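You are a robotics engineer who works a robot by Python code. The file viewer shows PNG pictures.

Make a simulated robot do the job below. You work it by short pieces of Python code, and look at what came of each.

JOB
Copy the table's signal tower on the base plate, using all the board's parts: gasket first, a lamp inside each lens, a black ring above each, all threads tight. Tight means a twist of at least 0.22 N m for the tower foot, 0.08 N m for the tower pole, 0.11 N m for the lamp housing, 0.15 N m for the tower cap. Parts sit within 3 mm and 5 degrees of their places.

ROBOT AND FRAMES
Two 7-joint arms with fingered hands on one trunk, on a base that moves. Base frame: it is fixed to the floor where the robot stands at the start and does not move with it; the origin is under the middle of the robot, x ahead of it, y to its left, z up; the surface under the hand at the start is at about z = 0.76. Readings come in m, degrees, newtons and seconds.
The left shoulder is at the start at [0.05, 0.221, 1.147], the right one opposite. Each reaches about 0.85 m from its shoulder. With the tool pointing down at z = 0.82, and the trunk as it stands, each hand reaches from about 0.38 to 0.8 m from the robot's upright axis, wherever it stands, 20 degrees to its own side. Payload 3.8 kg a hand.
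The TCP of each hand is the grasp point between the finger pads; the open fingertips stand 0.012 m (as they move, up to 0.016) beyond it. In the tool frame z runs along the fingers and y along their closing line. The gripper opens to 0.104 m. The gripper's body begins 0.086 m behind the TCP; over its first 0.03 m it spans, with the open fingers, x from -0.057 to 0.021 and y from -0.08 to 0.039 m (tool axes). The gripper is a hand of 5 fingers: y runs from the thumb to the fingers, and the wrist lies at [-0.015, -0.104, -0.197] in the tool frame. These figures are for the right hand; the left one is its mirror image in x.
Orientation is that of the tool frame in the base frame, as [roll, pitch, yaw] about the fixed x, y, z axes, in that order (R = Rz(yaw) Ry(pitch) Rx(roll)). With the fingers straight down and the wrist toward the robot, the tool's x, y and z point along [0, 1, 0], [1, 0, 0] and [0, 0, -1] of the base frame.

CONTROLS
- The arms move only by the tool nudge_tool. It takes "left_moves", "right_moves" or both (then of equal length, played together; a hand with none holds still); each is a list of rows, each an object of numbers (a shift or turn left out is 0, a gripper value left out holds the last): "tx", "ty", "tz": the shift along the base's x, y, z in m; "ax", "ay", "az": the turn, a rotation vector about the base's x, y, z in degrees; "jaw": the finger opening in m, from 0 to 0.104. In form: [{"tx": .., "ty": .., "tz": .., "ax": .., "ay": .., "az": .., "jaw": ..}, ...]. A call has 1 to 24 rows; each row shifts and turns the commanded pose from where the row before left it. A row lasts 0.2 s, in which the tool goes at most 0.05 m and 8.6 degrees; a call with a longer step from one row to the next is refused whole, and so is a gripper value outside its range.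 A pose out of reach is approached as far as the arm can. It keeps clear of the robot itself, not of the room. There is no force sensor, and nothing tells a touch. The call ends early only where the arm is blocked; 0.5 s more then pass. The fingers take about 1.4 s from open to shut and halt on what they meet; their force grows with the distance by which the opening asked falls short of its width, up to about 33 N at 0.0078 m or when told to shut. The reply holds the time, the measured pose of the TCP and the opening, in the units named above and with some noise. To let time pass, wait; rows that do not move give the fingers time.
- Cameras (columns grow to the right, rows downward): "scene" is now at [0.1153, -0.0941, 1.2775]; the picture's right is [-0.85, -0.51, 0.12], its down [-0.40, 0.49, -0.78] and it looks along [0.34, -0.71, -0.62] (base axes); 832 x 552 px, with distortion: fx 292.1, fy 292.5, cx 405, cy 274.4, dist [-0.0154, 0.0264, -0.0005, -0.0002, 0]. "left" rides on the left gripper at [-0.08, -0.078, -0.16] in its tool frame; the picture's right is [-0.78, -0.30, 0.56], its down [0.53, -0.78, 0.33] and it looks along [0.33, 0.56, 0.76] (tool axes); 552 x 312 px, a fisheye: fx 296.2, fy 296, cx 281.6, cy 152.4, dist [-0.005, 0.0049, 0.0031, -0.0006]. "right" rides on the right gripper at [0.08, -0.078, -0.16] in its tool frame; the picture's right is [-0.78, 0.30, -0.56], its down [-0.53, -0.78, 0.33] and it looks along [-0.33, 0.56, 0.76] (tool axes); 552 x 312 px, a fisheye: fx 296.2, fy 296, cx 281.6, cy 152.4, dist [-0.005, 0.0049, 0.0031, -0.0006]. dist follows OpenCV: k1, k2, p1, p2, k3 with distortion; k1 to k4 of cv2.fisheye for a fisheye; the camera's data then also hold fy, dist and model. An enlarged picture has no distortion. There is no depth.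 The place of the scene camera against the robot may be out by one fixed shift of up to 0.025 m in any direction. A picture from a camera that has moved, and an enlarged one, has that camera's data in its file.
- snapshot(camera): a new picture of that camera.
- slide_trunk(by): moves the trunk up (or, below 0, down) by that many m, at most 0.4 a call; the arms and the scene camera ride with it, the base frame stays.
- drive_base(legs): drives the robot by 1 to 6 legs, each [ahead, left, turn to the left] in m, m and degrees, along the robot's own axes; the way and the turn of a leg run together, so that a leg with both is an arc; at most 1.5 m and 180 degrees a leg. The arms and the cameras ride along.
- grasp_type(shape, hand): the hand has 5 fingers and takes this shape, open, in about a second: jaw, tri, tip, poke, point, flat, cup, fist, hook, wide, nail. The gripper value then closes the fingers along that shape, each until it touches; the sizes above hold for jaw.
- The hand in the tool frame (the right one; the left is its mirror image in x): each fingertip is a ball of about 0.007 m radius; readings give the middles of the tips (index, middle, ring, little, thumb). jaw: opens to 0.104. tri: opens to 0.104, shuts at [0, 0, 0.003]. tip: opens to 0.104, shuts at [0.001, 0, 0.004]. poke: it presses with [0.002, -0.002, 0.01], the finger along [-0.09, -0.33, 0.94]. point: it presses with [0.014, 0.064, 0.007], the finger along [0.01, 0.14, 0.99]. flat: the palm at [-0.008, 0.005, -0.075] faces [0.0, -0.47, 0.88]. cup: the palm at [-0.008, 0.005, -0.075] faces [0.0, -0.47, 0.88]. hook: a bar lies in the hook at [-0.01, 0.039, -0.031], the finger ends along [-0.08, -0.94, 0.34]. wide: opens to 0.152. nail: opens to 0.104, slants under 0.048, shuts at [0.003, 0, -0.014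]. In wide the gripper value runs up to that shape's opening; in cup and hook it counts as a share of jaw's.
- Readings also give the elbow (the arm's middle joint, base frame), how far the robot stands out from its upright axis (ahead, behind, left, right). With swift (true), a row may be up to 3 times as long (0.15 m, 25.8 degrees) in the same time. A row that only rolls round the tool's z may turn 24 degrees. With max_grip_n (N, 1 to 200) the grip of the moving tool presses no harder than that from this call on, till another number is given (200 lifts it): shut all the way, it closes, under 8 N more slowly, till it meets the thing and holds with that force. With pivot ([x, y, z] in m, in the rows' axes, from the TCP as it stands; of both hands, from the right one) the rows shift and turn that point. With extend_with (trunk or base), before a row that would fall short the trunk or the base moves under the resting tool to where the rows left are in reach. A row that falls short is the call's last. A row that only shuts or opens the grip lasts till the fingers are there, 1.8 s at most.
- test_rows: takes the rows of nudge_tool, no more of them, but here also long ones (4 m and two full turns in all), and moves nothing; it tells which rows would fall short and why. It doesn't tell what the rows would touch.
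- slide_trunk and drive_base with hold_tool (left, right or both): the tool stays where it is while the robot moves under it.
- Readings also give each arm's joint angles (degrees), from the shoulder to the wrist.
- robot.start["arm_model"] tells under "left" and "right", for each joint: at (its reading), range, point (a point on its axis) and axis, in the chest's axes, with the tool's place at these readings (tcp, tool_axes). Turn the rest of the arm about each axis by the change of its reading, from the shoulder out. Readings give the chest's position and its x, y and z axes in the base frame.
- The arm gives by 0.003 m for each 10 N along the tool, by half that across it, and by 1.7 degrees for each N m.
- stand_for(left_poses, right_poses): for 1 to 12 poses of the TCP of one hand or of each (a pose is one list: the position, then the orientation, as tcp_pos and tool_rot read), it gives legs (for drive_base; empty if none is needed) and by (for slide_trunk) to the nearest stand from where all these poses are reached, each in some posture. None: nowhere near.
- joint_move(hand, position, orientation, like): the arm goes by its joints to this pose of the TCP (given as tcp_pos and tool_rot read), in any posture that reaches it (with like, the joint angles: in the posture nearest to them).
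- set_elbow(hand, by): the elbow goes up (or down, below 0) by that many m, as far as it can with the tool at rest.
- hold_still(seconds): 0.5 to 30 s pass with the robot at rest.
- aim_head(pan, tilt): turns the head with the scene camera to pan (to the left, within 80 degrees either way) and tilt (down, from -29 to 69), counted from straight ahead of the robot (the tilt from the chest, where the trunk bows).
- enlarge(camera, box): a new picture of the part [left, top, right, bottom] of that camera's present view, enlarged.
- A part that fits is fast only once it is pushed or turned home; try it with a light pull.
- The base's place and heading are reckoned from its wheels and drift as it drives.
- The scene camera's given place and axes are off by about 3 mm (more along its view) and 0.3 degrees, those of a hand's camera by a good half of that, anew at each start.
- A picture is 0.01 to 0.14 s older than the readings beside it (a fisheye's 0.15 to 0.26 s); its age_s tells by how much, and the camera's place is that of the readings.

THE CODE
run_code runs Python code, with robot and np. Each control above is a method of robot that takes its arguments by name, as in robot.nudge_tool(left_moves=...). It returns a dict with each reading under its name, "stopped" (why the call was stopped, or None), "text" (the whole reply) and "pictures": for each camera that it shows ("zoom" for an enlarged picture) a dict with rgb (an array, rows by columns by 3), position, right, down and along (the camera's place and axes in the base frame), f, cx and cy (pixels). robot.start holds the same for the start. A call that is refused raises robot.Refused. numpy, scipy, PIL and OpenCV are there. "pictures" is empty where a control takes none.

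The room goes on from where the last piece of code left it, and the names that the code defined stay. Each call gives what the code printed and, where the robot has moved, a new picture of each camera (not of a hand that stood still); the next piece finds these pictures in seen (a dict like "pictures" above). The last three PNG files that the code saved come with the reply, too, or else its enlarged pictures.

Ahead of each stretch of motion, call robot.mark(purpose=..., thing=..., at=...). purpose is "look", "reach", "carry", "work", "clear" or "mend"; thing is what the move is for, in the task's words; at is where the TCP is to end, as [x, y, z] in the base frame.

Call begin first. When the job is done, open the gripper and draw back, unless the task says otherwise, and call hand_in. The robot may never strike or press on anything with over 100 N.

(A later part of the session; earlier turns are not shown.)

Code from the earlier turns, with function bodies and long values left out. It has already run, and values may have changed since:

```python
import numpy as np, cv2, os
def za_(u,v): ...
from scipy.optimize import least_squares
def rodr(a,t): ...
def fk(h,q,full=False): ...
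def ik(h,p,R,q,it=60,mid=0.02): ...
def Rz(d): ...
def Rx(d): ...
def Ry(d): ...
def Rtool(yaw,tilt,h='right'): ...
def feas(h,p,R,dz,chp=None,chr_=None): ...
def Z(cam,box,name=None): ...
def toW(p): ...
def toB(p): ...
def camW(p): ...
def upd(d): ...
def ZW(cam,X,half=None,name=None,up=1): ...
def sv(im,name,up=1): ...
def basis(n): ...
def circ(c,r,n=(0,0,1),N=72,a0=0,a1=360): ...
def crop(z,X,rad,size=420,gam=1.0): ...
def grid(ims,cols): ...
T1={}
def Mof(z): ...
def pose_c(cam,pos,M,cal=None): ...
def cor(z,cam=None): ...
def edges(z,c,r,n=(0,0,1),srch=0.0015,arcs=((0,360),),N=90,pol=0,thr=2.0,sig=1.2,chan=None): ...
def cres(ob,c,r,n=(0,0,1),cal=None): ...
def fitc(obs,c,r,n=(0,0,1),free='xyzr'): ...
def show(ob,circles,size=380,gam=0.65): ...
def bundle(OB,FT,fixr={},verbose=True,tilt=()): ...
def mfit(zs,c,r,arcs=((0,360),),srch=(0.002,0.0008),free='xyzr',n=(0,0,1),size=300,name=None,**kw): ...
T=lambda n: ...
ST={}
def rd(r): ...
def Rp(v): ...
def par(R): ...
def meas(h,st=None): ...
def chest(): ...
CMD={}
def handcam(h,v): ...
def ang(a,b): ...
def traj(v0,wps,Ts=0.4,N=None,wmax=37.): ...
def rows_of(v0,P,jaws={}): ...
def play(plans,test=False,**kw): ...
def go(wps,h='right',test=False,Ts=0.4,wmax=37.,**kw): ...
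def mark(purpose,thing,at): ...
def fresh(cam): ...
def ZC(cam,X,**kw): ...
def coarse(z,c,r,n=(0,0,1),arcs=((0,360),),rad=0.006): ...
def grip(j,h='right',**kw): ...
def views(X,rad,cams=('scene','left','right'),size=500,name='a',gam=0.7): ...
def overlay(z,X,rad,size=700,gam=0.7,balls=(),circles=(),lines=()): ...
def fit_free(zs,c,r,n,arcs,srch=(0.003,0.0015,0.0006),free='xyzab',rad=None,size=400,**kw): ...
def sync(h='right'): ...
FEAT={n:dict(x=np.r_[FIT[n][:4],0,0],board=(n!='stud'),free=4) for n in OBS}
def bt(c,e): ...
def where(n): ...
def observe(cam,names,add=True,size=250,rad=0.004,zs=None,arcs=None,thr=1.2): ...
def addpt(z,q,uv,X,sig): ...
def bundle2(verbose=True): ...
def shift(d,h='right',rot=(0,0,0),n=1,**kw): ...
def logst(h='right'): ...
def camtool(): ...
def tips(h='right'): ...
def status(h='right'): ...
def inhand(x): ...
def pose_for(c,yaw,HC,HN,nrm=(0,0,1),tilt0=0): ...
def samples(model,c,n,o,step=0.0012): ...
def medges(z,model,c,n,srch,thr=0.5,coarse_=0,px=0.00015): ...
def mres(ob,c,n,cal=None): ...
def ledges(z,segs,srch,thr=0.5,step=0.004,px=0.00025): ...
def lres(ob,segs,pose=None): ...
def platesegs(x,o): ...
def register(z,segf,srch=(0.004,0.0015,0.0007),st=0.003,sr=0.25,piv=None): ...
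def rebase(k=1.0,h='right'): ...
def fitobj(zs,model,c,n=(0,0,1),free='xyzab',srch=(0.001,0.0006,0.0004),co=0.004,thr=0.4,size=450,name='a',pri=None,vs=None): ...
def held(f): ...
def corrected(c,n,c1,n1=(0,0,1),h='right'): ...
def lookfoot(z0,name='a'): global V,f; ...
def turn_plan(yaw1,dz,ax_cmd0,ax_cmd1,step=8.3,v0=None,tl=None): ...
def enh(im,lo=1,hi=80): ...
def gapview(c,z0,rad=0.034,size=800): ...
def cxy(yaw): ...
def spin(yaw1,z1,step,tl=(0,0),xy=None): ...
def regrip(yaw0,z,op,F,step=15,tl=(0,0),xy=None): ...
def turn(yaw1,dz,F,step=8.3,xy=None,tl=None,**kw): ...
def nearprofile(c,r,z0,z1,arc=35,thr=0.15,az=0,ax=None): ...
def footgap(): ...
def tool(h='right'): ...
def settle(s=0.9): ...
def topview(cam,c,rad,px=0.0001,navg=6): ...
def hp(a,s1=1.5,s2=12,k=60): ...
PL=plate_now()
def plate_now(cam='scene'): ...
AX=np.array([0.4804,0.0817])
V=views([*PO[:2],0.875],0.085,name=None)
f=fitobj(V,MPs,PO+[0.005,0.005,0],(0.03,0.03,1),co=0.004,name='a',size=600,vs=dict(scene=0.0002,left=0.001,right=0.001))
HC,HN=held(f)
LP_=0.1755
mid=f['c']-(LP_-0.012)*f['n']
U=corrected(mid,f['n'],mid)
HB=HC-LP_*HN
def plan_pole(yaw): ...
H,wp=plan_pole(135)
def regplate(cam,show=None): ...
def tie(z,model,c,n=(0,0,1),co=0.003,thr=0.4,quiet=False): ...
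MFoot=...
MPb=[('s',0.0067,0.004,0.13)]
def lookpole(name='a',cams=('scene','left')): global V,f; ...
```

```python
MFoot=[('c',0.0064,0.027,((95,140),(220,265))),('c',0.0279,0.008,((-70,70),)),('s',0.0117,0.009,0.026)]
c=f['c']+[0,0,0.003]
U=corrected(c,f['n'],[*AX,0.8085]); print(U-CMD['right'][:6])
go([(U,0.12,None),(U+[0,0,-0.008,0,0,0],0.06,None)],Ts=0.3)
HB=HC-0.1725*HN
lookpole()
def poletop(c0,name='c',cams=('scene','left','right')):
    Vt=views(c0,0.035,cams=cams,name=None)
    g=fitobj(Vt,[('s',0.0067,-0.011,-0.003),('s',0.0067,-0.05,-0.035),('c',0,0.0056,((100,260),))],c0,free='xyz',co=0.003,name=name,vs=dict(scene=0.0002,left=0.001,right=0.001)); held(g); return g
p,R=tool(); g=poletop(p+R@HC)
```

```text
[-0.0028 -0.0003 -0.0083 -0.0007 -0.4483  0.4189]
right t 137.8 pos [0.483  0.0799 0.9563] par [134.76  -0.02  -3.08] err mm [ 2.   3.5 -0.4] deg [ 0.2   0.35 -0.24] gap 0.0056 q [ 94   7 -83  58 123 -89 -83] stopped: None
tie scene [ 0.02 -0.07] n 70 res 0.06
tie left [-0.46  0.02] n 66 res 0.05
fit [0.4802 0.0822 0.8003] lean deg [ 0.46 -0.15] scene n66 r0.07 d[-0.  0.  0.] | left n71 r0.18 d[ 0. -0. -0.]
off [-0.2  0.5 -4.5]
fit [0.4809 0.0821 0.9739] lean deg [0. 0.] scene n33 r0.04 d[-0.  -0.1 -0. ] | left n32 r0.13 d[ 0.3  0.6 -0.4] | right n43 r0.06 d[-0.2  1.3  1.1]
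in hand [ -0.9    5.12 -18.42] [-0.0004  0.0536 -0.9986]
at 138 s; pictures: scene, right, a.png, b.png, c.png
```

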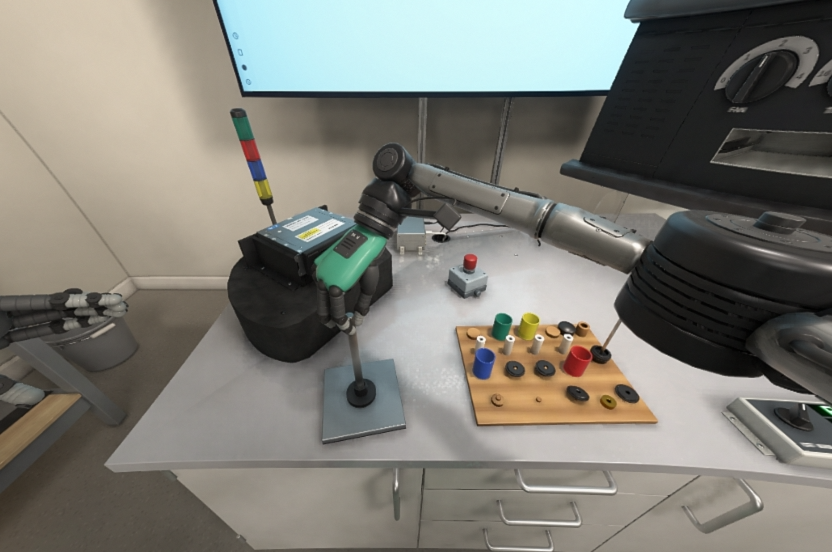

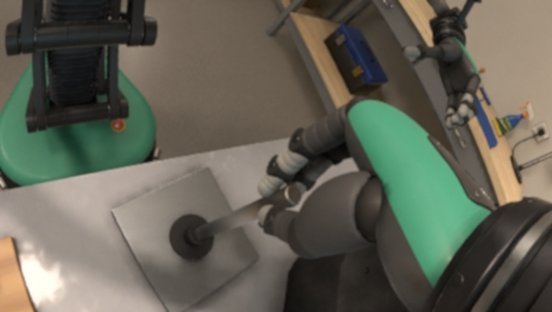

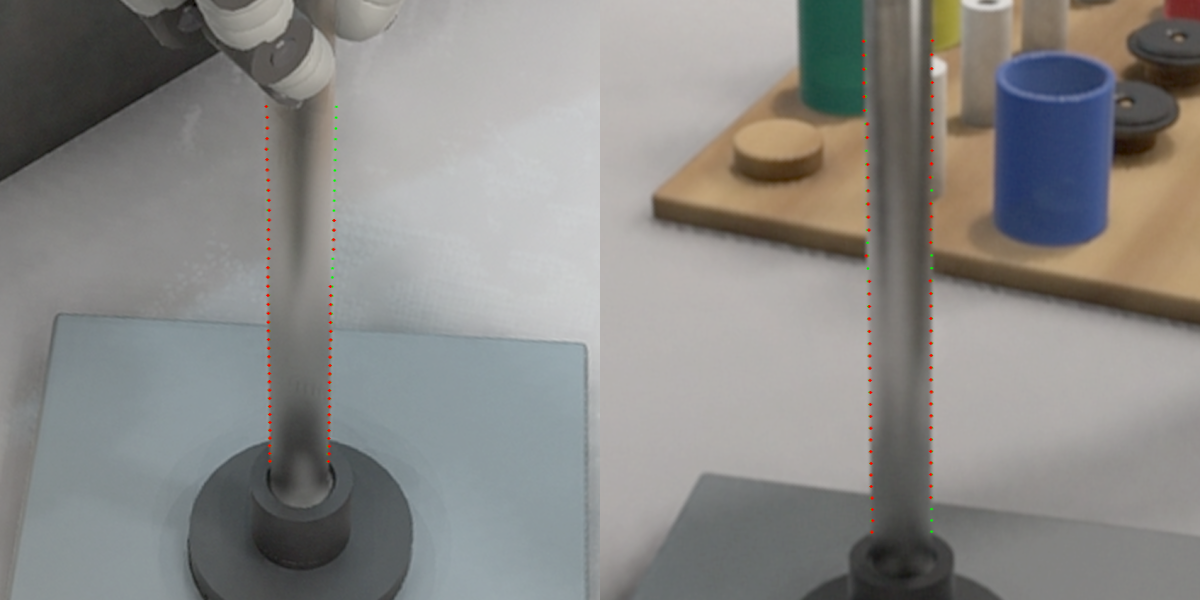

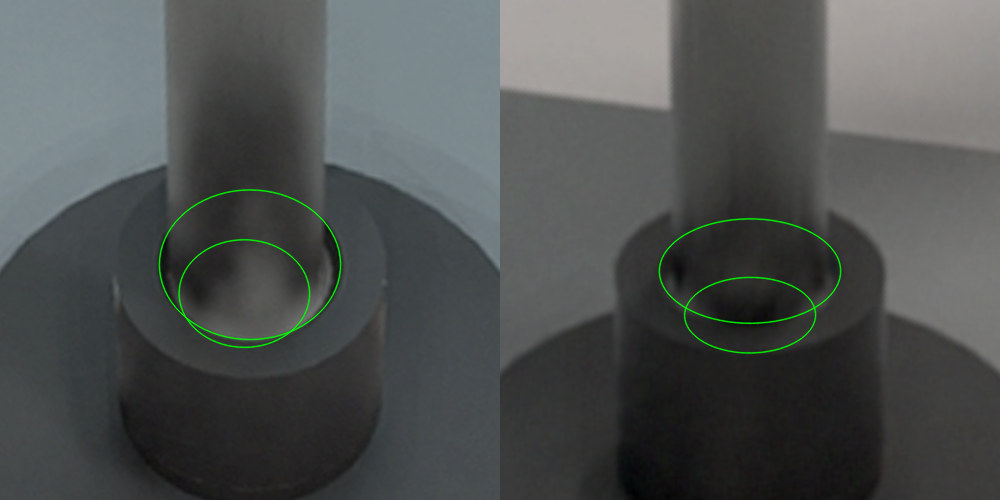

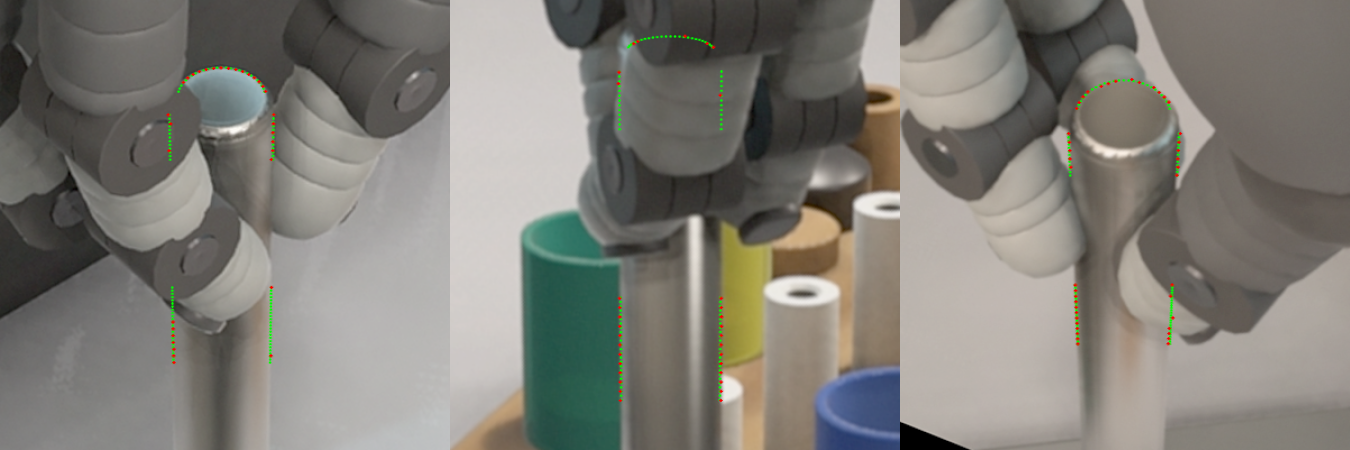

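```python
def topz(c0,cam='scene',model=None,co=0.003):
    z=ZC(cam,c0); g=fitobj([z],model or [('s',0.0067,-0.011,-0.003),('s',0.0067,-0.05,-0.035),('c',0,0.0056,((100,260),))],c0,free='xyz',co=co,name=None,pri=[.0003,.002,.02,1,1] if cam=='scene' else [.002,.0003,.02,1,1]); return g
g0=topz(g['c'])
shift([-0.0005,-0.0003,-0.004],n=3)
g1=topz(g0['c']-[0,0,0.002]); sv(grid(g0['ims']+g1['ims'],2),'a'); print(np.array(ST['right_fingertips'])[[0,1,4]])
```

```text
fit [0.4809 0.082  0.9739] lean deg [0. 0.] scene n34 r0.06 d[ 0. -0.  0.]
right t 138.9 pos [0.4818 0.0788 0.9533] par [134.75  -0.03  -2.94] err mm [1.2 2.8 0.7] deg [ 0.11  0.25 -0.25] gap 0.0056 q [ 94   7 -83  58 123 -89 -84] stopped: None
fit [0.4809 0.0814 0.9686] lean deg [0. 0.] scene n41 r0.03 d[ 0. -0. -0.]
[[ 0.0078  0.01    0.0037]
 [-0.0102  0.0111  0.0029]
 [-0.0004 -0.008   0.0029]]
at 139 s; pictures: scene, right, a.png
```

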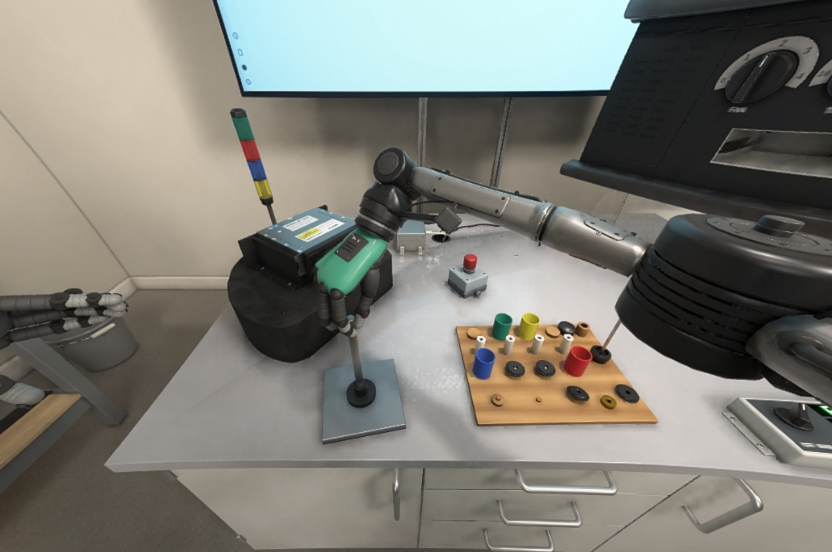

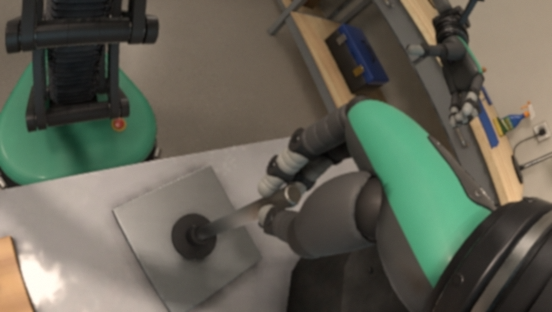

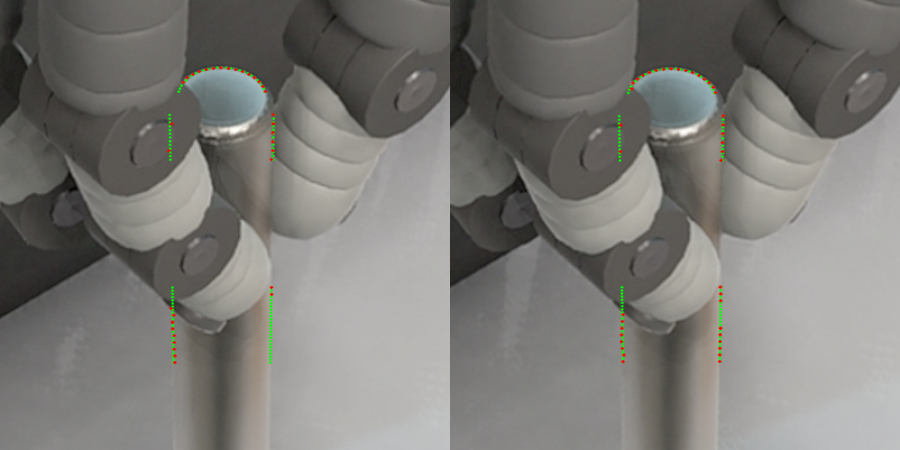

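```python
shift([0.0006,0.0002,-0.005],n=3)
g2=topz(g1['c']-[0,0,0.002]); sv(grid(g1['ims']+g2['ims'],2),'a'); print(np.array(ST['right_fingertips'])[[0,1,4]])
p,R=tool(); g=poletop(g2['c'])
```

```text
right t 139.6 pos [0.4821 0.0794 0.9501] par [134.67  -0.12  -3.13] err mm [0.9 3.1 2.5] deg [ 0.31  0.32 -0.33] gap 0.0056 q [ 94   7 -83  58 123 -88 -84] stopped: None
fit [0.4809 0.0812 0.9665] lean deg [0. 0.] scene n40 r0.04 d[-0. -0. -0.]
[[ 0.0082  0.0101  0.0032]
 [-0.0092  0.0119  0.004 ]
 [ 0.0007 -0.0074  0.0031]]
fit [0.4794 0.0809 0.9681] lean deg [0. 0.] scene n39 r0.04 d[-0.  -0.1 -0.1] | left n37 r0.14 d[1.2 0.5 1. ] | right n41 r0.09 d[0.  1.2 0.6]
in hand [ -0.12   4.79 -18.45] [-0.0021  0.0547 -0.9985]
at 140 s; pictures: scene, a.png, c.png
```

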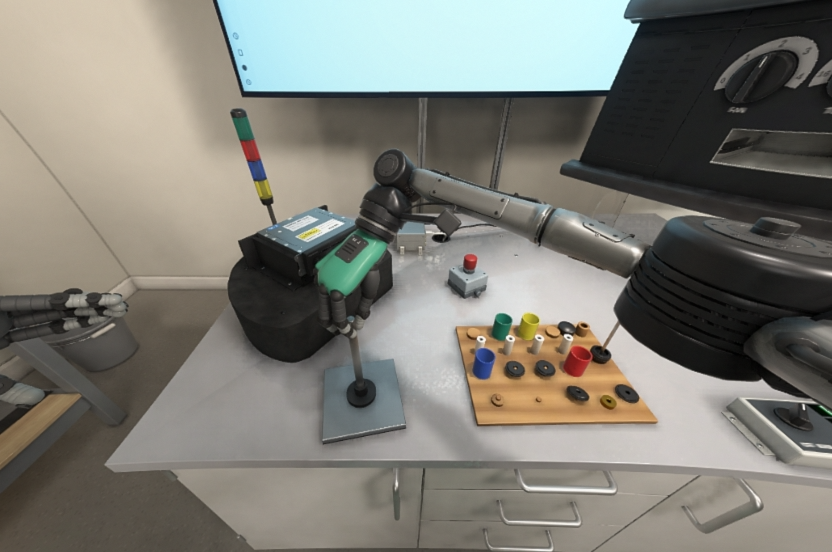

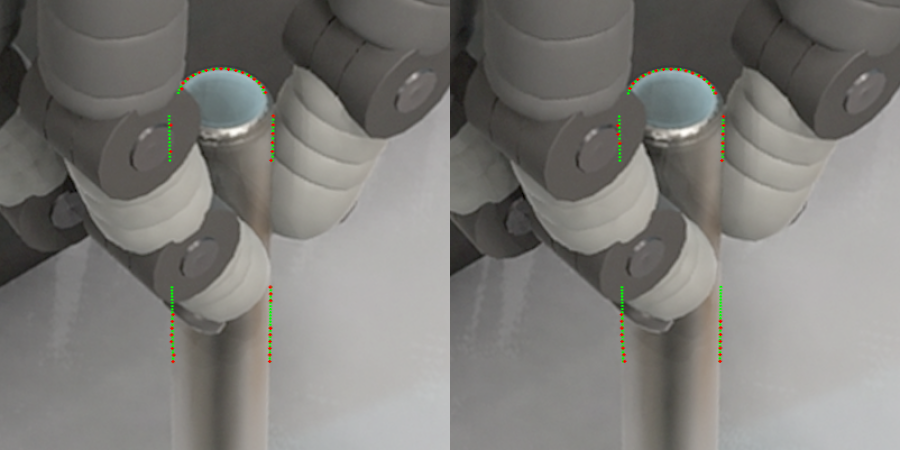

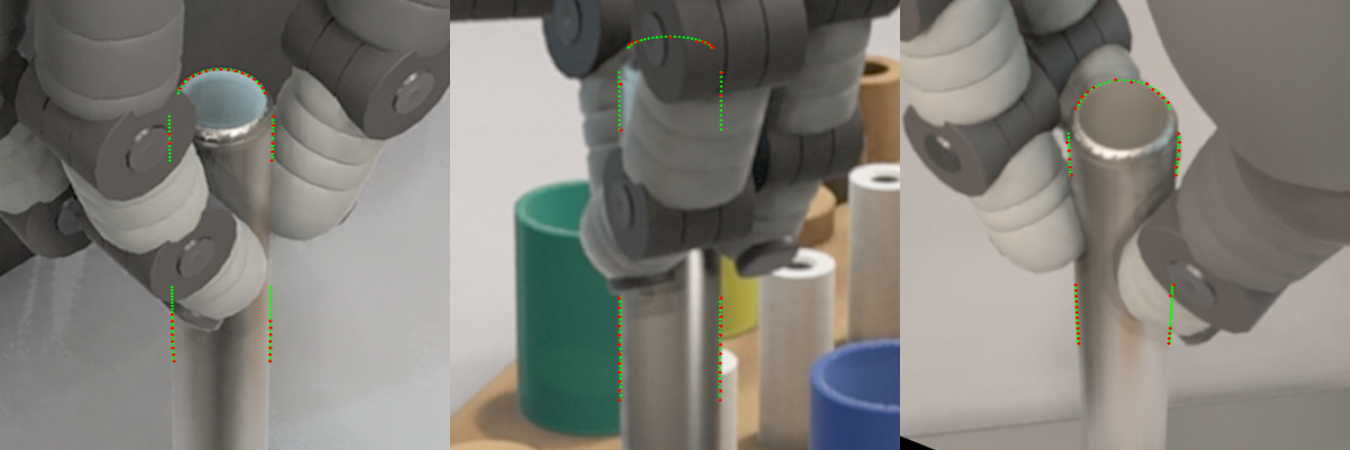

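```python
print(CMD['right'])
AC=np.array([0.4785,0.0800]); OFF=0.0045
def pxy(yaw): return AC-OFF*np.array([np.cos(np.radians(yaw)),np.sin(np.radians(yaw))])
def polecheck(zt,name='a'):
    cams=('scene','left'); V=views(np.r_[AX,0.86],0.105,cams=cams,name=None); Vb=views(np.r_[AX,0.80],0.04,cams=cams,name=None)
    for k in cams: t=tie(Vb[k],MFoot,np.r_[AX,0.7769],quiet=True); V[k]=t(V[k])
    f=fitobj(V,[('s',0.0067,0.015,0.135)],np.r_[AX,0.795],free='ab',co=0.004,srch=(0.0015,0.0008,0.0005),name=None,size=450,vs=dict(scene=0.0001,left=0.0001))
    c0=np.r_[AX,0.795]+f['n']*(zt-0.795); Vt=views(c0,0.035,name=None)
    for k in ('left',): Vt[k]=t(Vt[k])
    g=fitobj(Vt,[('s',0.0067,-0.011,-0.003),('s',0.0067,-0.05,-0.035),('c',0,0.0056,((100,260),))],c0,free='xyz',co=0.002,name=None,pri=[.0003,.0003,.003,1,1],vs=dict(scene=0.0002,left=0.0005,right=0.002)); held(g)
    sv(grid(f['ims']+g['ims'],3),name); return f,g
mark('work','tower pole',[*AX,0.95])
turn(40,0.0005,12,step=9,xy=pxy,swift=True)
f,g=polecheck(0.9668)
```

```text
[  0.4811   0.0763   0.9476 134.9993  -0.1311  -2.6892   0.104 ]
right t 142.5 pos [0.4765 0.0798 0.9485] par [40.11 -0.09 -3.08] err mm [1.5 2.7 0.3] deg [ 0.28 -0.27  0.11] gap 0.007 q [ 110   26 -104  109   65  -51   56] stopped: None
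[[ 0.0086  0.0097  0.0031]
 [-0.0091  0.0124  0.0037]
 [ 0.0007 -0.0074  0.0031]]
fit [0.4804 0.0817 0.795 ] lean deg [ 0.11 -0.1 ] scene n77 r0.04 d[ 0. -0. -0.] | left n74 r0.13 d[ 0.  0. -0.]
fit [0.4807 0.0814 0.9666] lean deg [0. 0.] scene n40 r0.09 d[-0. -0. -0.] | left n48 r0.06 d[-0.2 -0.   0. ] | right n44 r0.04 d[ 0.2  0.2 -0.1]
in hand [ -1.46   5.42 -17.72] [-0.0015  0.0537 -0.9986]
at 142 s; pictures: scene, right, a.png
```

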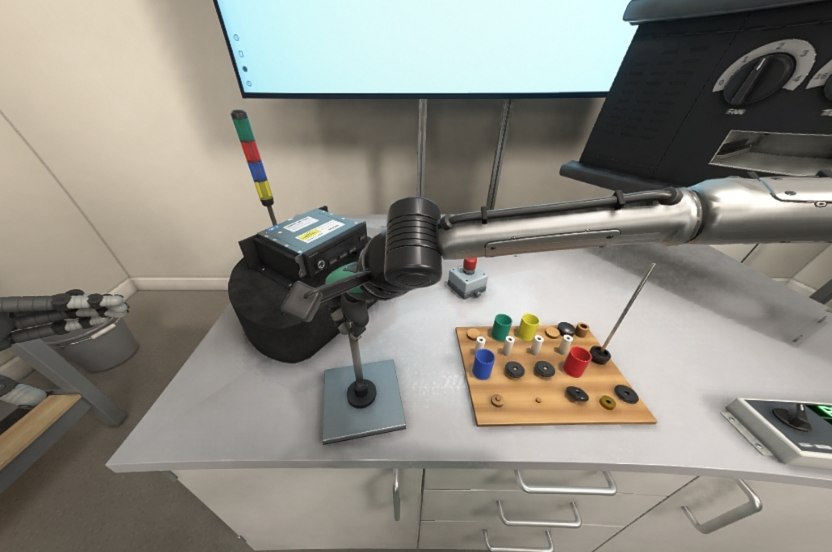

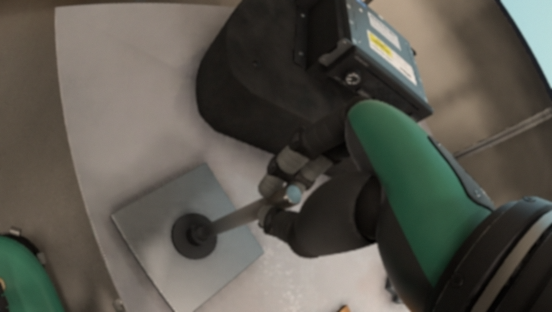

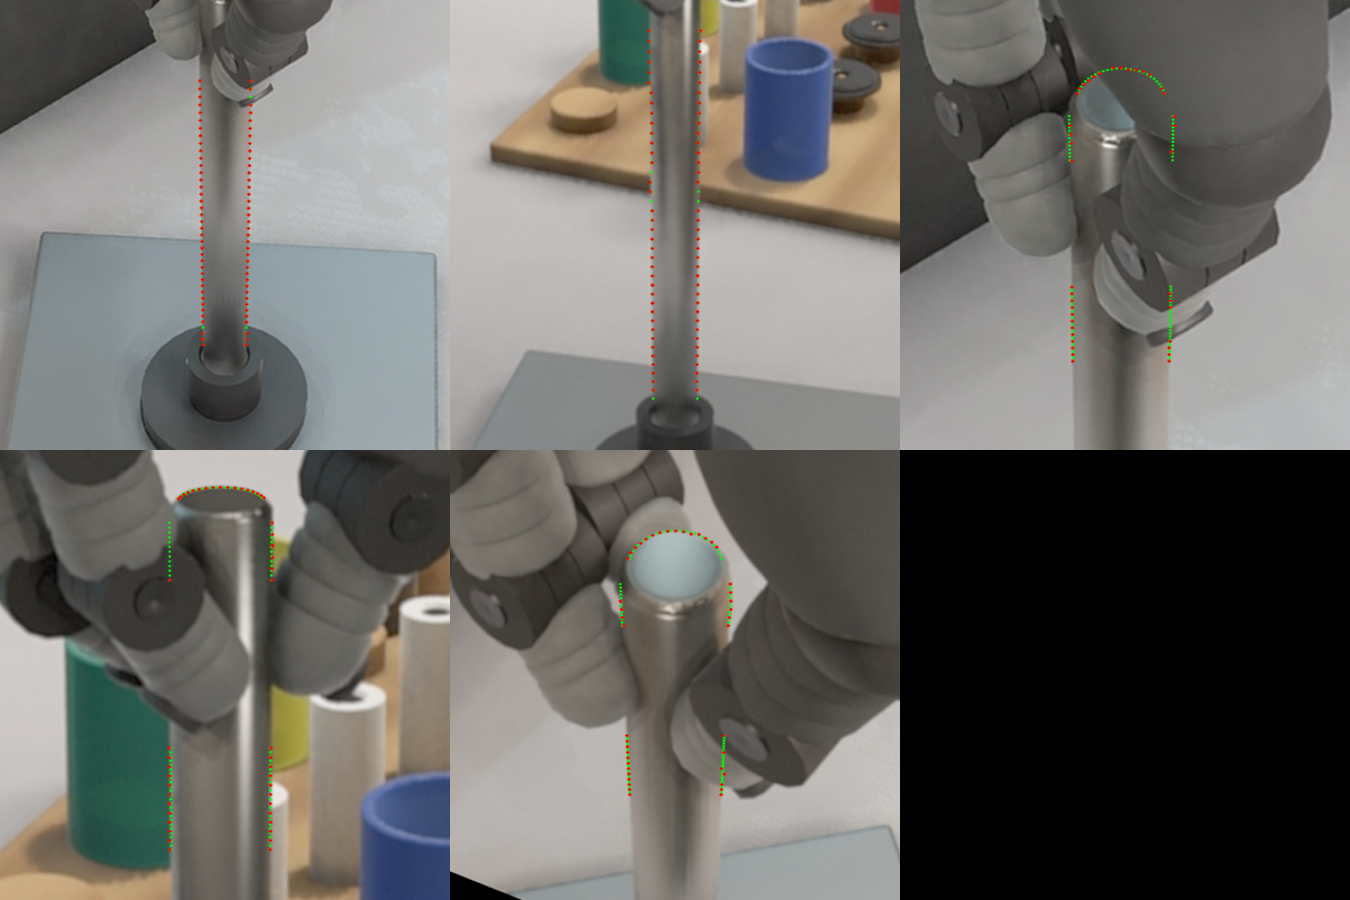

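```python
turn(-60,-0.0006,12,step=10,xy=pxy,swift=True)
f,g=polecheck(0.966); print(ST['text'].split('right_elbow')[1][:200])
```

```text
right t 145.1 pos [0.4779 0.0844 0.9475] par [-60.33   0.09  -2.87] err mm [ 1.6  0.5 -0. ] deg [-0.05 -0.28 -0.33] gap 0.0076 q [ 103  -10  -97   73   71 -115  138] stopped: None
[[ 0.0086  0.0097  0.0031]
 [-0.009   0.011   0.0033]
 [ 0.0007 -0.0074  0.0031]]
fit [0.4804 0.0817 0.795 ] lean deg [ 0.11 -0.06] scene n79 r0.02 d[ 0. -0. -0.] | left n70 r0.14 d[ 0. -0. -0.]
fit [0.4806 0.0815 0.9655] lean deg [0. 0.] scene n38 r0.05 d[-0.  0. -0.] | left n38 r0.10 d[-0.1 -0.   0. ] | right n36 r0.06 d[-1.  -1.2  1.4]
in hand [ -0.49   5.32 -19.06] [ 0.0015  0.0501 -0.9987]
: [0.2646, -0.8702, 1.169]
right joints allow a turn about the tool's z of: [30.0, -240.0]
trunk travel left (down, up): [-0.225, 0.231]
robot x, y, heading: [-0.0877, -0.8011, 12.3]
stands out: [0.51
at 145 s; pictures: scene, right, a.png
```

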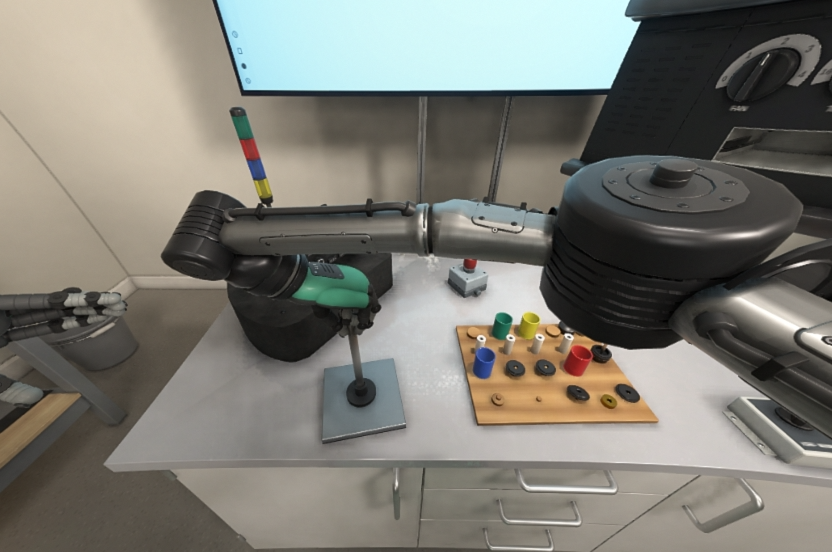

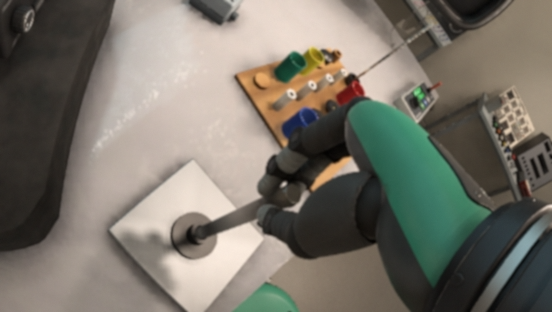

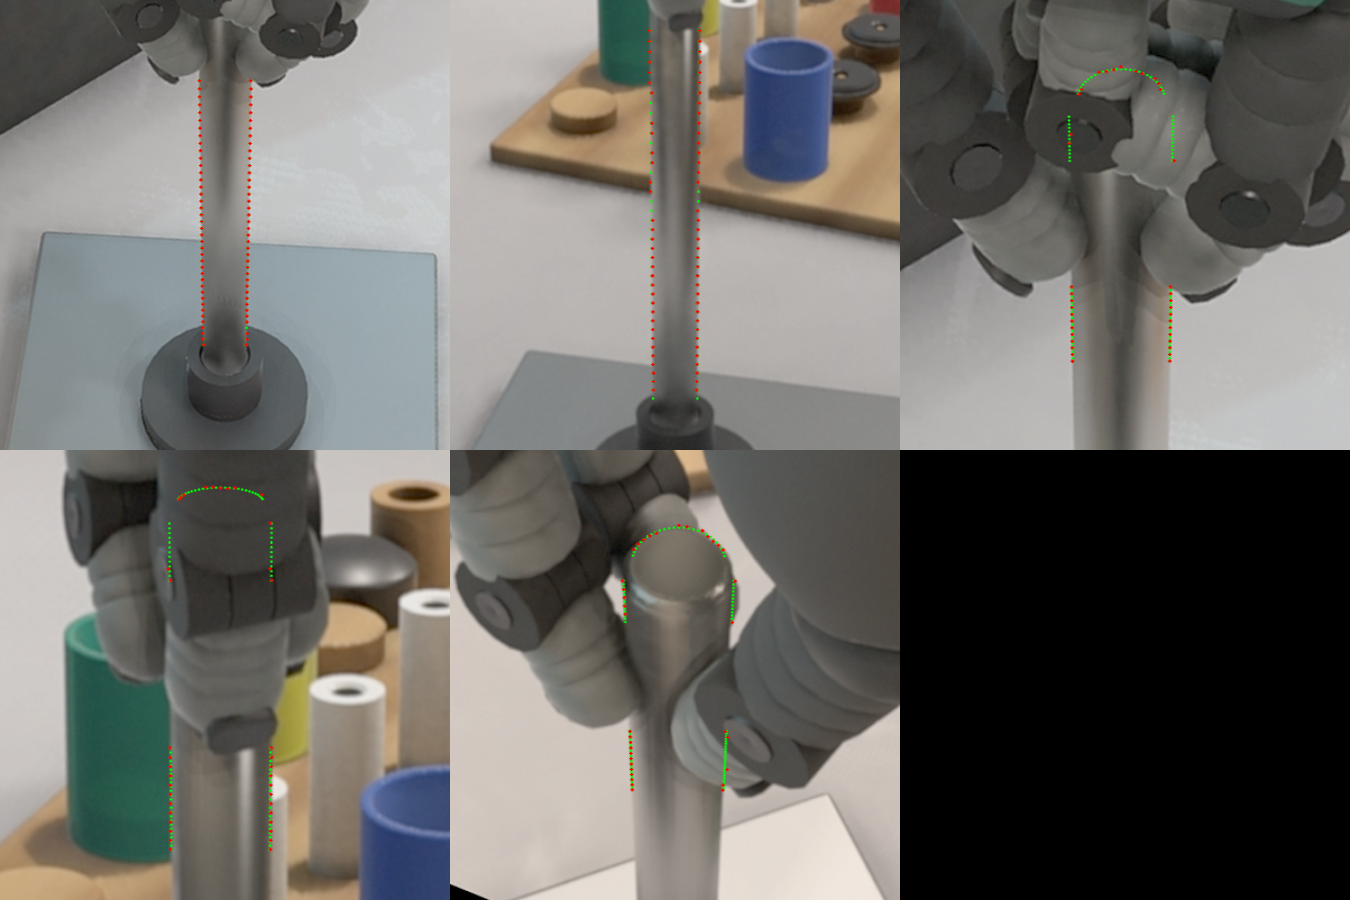

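```python
c0=FEAT['foot']['x'][:3].copy(); z=T1['foot']['left']
sv(overlay(z,[*c0[:2],0.79],0.016,700,gam=0.5,circles=[([*c0[:2],0.7978],0.008)]+[([*c0[:2],0.7978-d],0.007) for d in (0.012,0.016,0.020)]),'b')
OFF=0.005
def ptop(z0):
    g=topz(np.r_[AX+[0.0002,-0.0002],z0],model=[('s',0.0067,-0.05,-0.035),('c',0,0.0056,((100,260),))],co=0.002); return g
regrip(155,0.9475,0.028,10,step=20,xy=pxy)
g=ptop(0.9658); IM=g['ims']
turn(-65,-0.0009,10,step=16,xy=pxy,swift=True)
regrip(155,0.9468,0.028,10,step=20,xy=pxy)
g=ptop(g['c'][2]-0.0009); IM+=g['ims']; sv(grid(IM,2),'a')
```

```text
right t 150.2 pos [0.4835 0.0796 0.9462] par [154.67   0.1   -0.12] err mm [ 0.4  1.7 -1.3] deg [-0.04  0.15 -0.33] gap 0.0091 q [  97   -4  -88   43  124 -101 -104] stopped: None
[[ 0.0093  0.0116  0.0037]
 [-0.009   0.0143  0.0041]
 [-0.0004 -0.008   0.0027]]
fit [0.4806 0.0815 0.9664] lean deg [0. 0.] scene n26 r0.03 d[-0.  0.  0.]
right t 153.7 pos [0.477  0.0863 0.9456] par [-65.34   0.01  -0.03] err mm [ 0.6  1.8 -1. ] deg [-0.02 -0.02 -0.34] gap 0.0074 q [ 106  -10  -99   70   78 -113  141] stopped: None
[[ 0.0093  0.0116  0.0037]
 [-0.0087  0.0114  0.0028]
 [ 0.0003 -0.0066  0.0014]]
right t 159.4 pos [0.4827 0.0795 0.945 ] par [154.89   0.05  -0.49] err mm [-0.3  1.6 -1.8] deg [ 0.16  0.47 -0.11] gap 0.0088 q [  95   -4  -84   42  119 -103 -104] stopped: None
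[[ 0.0093  0.0116  0.0037]
 [-0.0093  0.0142  0.0035]
 [ 0.0006 -0.0072  0.0022]]
fit [0.4806 0.0816 0.9655] lean deg [0. 0.] scene n30 r0.03 d[-0.  0. -0.]
at 159 s; pictures: scene, right, b.png, a.png
```

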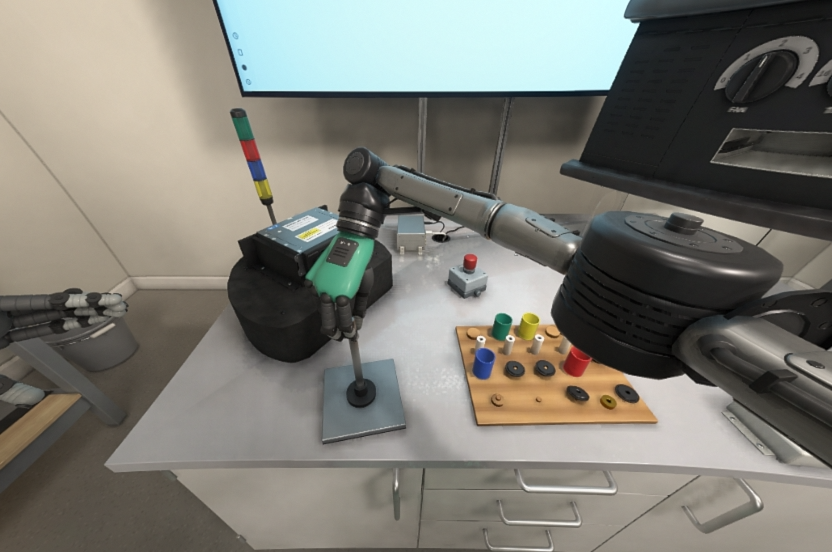

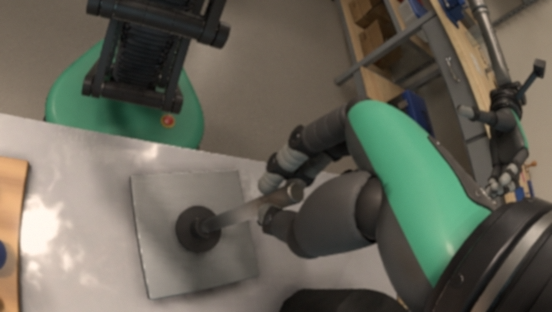

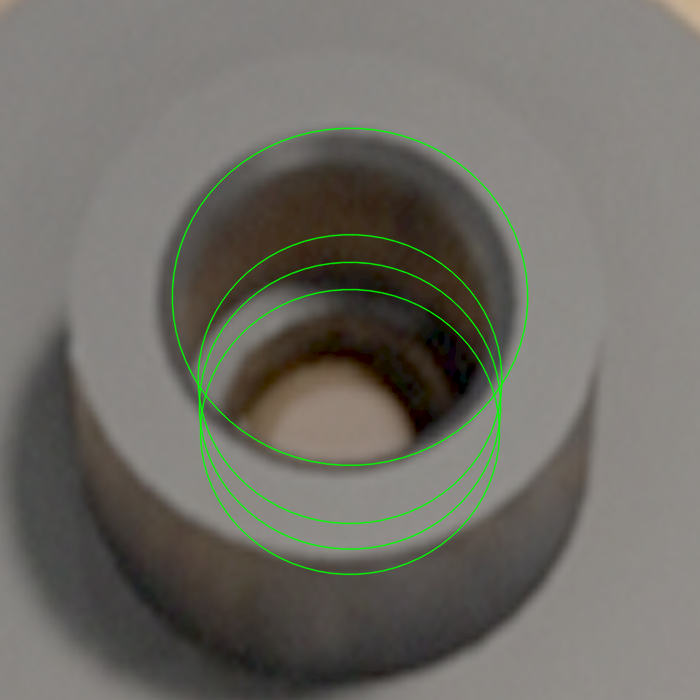

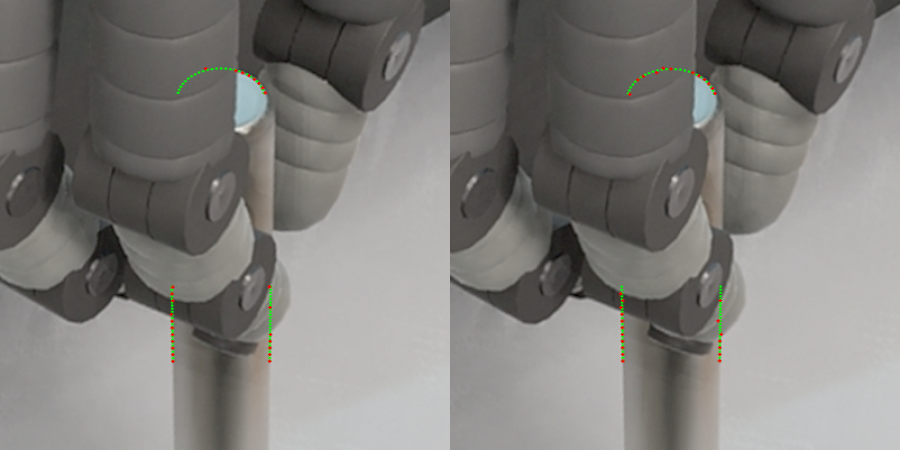

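```python
zt=g['c'][2]; IM=[]
for k in range(4):
    turn(-70,-0.0009,10,step=17,xy=pxy,swift=True)
    p,R=tool(); e=np.linalg.norm((p-CMD['right'][:3])[:2]-[0.0005,0.0015])
    if e>0.0035 or ST['right_finger_gap']<0.003: print('walked',e); break
    regrip(150,zt-0.0009-0.018,0.028,10,step=21,xy=pxy)
    g=ptop(zt-0.0009); IM+=g['ims']; d=zt-g['c'][2]; zt=g['c'][2]; print('>>> sank',round(d*1e3,2))
    if d<0.0006: break
sv(grid(IM,4),'a')
```

```text
right t 162.9 pos [0.4773 0.0864 0.9449] par [-70.59   0.25  -0.39] err mm [ 0.6  1.7 -1. ] deg [-0.28 -0.37 -0.59] gap 0.0087 q [ 103  -12  -97   66   76 -116  144] stopped: None
[[ 0.0087  0.011   0.0041]
 [-0.0087  0.0128  0.0027]
 [ 0.0006 -0.0072  0.0022]]
right t 168.5 pos [0.4845 0.0782 0.9438] par [149.94  -0.12  -0.01] err mm [ 1.7  0.7 -2.7] deg [ 0.11 -0.05 -0.06] gap 0.0107 q [ 94  -1 -84  47 120 -99 -98] stopped: None
[[ 0.0084  0.0124  0.0038]
 [-0.0084  0.0155  0.0028]
 [-0.0004 -0.0086  0.0013]]
fit [0.4806 0.0816 0.9645] lean deg [0. 0.] scene n28 r0.05 d[-0.  0. -0.]
>>> sank 0.98
right t 171.8 pos [0.4786 0.086  0.9438] par [-70.38   0.22  -0.31] err mm [ 1.8  1.3 -1.9] deg [-0.22 -0.31 -0.38] gap 0.0081 q [ 103  -12  -97   66   77 -116  144] stopped: None
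[[ 0.0087  0.0111  0.0037]
 [-0.0089  0.0144  0.0036]
 [ 0.0007 -0.0069  0.0016]]
right t 177.1 pos [0.4836 0.0797 0.9431] par [149.89   0.04  -0.44] err mm [ 0.7  2.2 -2.5] deg [ 0.19  0.4  -0.11] gap 0.0069 q [ 95  -1 -85  47 121 -99 -99] stopped: None
[[ 0.0102  0.0102  0.004 ]
 [-0.0077  0.0126  0.0037]
 [-0.0001 -0.0079  0.0015]]
fit [0.4806 0.0814 0.9636] lean deg [0. 0.] scene n28 r0.03 d[-0. -0.  0.]
>>> sank 0.87
right t 180.4 pos [0.4782 0.0849 0.9425] par [-70.14   0.03  -0.52] err mm [ 1.4  0.2 -2.2] deg [-0.48 -0.2  -0.14] gap 0.0054 q [ 103  -12  -98   66   77 -115  144] stopped: None
[[ 0.0083  0.01    0.0036]
 [-0.0089  0.0121  0.003 ]
 [ 0.0001 -0.0085  0.0029]]
right t 186.0 pos [0.4825 0.0788 0.9415] par [149.84   0.04  -0.5 ] err mm [-0.4  1.3 -3.3] deg [ 0.21  0.46 -0.16] gap 0.0093 q [ 95  -1 -84  47 120 -99 -98] stopped: None
[[ 0.0081  0.0111  0.0042]
 [-0.0081  0.0131  0.0033]
 [ 0.0003 -0.0089  0.0016]]
fit [0.4806 0.0815 0.9629] lean deg [0. 0.] scene n27 r0.05 d[-0. -0.  0.]
>>> sank 0.77
right t 189.3 pos [0.4807 0.0884 0.9429] par [-69.86   0.7   -0.51] err mm [ 3.9  3.7 -0.9] deg [-0.24 -0.84  0.14] gap 0.0074 q [ 103  -11  -97   67   76 -115  144] stopped: None
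[[ 0.008   0.0029  0.0024]
 [-0.0093  0.0142  0.0042]
 [-0.0013 -0.0069  0.0027]]
walked 0.004019185471034022
at 189 s; pictures: scene, right, a.png
```

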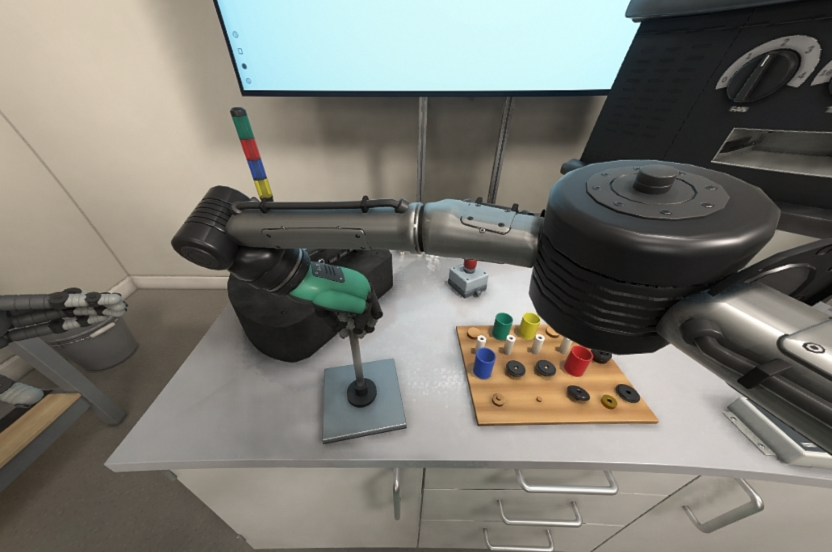

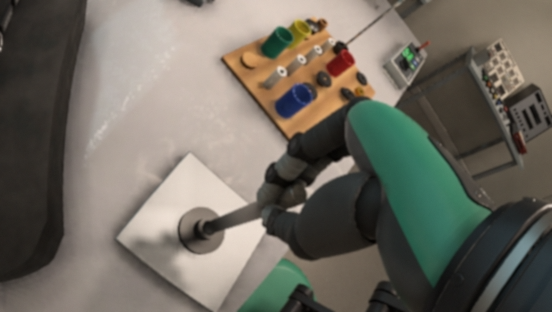

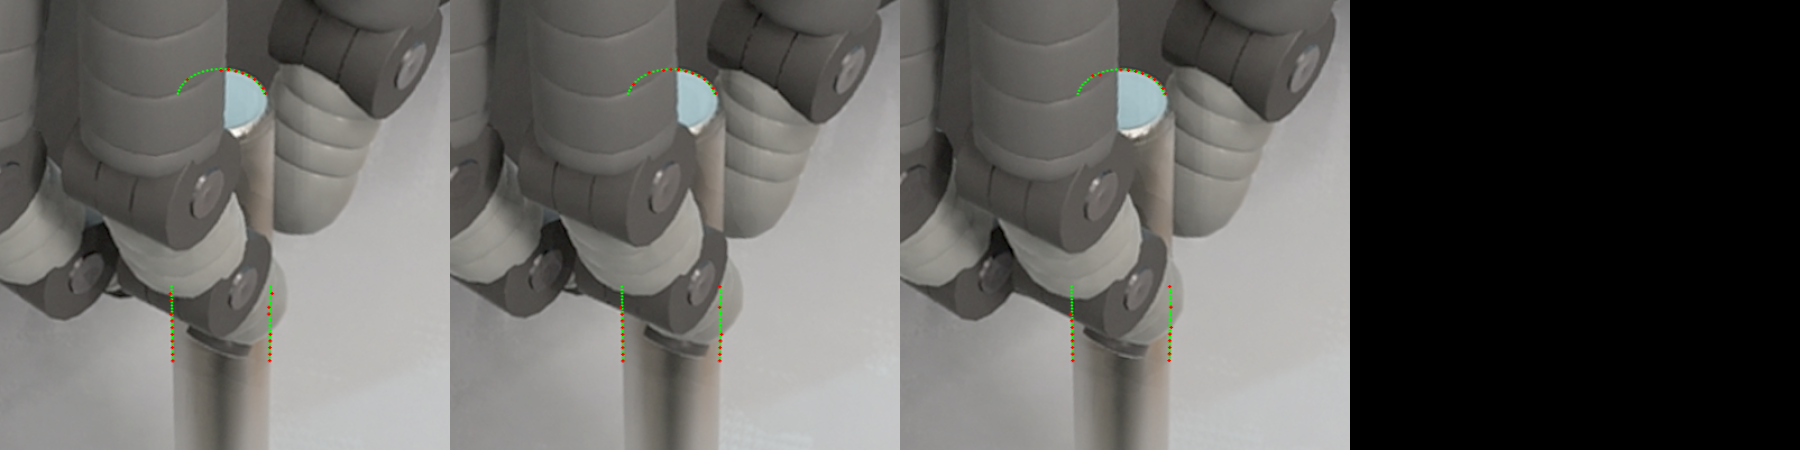

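```python
regrip(45,0.946,0.028,30,step=21,xy=pxy)
f,g=polecheck(0.9622,'b')
turn(5,0,30,step=8,xy=pxy)
f,g=polecheck(0.9622,'a')
```

```text
right t 194.2 pos [0.4746 0.0778 0.9424] par [44.92  0.17 -0.28] err mm [-0.4  1.4 -3.6] deg [ 0.32 -0.07 -0.08] gap 0.0055 q [104  26 -98 106  69 -54  44] stopped: None
[[ 0.0107  0.0089  0.0029]
 [-0.0091  0.0141  0.0034]
 [-0.0002 -0.0051  0.0019]]
fit [0.4804 0.0817 0.795 ] lean deg [ 0.18 -0.03] scene n73 r0.04 d[-0.  0.  0.] | left n72 r0.17 d[ 0.  0. -0.]
fit [0.4809 0.0816 0.9624] lean deg [0. 0.] scene n32 r0.07 d[ 0. -0.  0.] | left n49 r0.03 d[-0.3 -0.  -0.2] | right n46 r0.04 d[-0.4  0.1 -0.1]
in hand [ -1.33   6.96 -19.89] [ 0.003   0.0048 -1.    ]
right t 195.9 pos [0.4722 0.084  0.9423] par [ 5.51 -0.48 -0.14] err mm [-1.3  4.4 -3.7] deg [-0.47 -0.19  0.51] gap 0.002 q [107  15 -99 106  58 -80  90] stopped: None
[[ 0.0074  0.0013  0.0006]
 [-0.0122  0.0018 -0.0018]
 [-0.0002  0.0094 -0.0032]]
fit [0.4804 0.0817 0.795 ] lean deg [1.52 1.98] scene n23 r0.22 d[ 0. -0.  0.] | left n19 r0.11 d[ 0.  0. -0.]
fit [0.4848 0.0881 0.9631] lean deg [0. 0.] scene n24 r0.16 d[-0.1  0.3  0. ] | left n28 r0.10 d[ 0.1  0.1 -0.1] | right n28 r0.08 d[1.2 0.3 1.1]
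in hand [  2.91  14.22 -21.87] [-0.0084  0.0025 -1.    ]
at 196 s; pictures: scene, right, b.png, a.png
```

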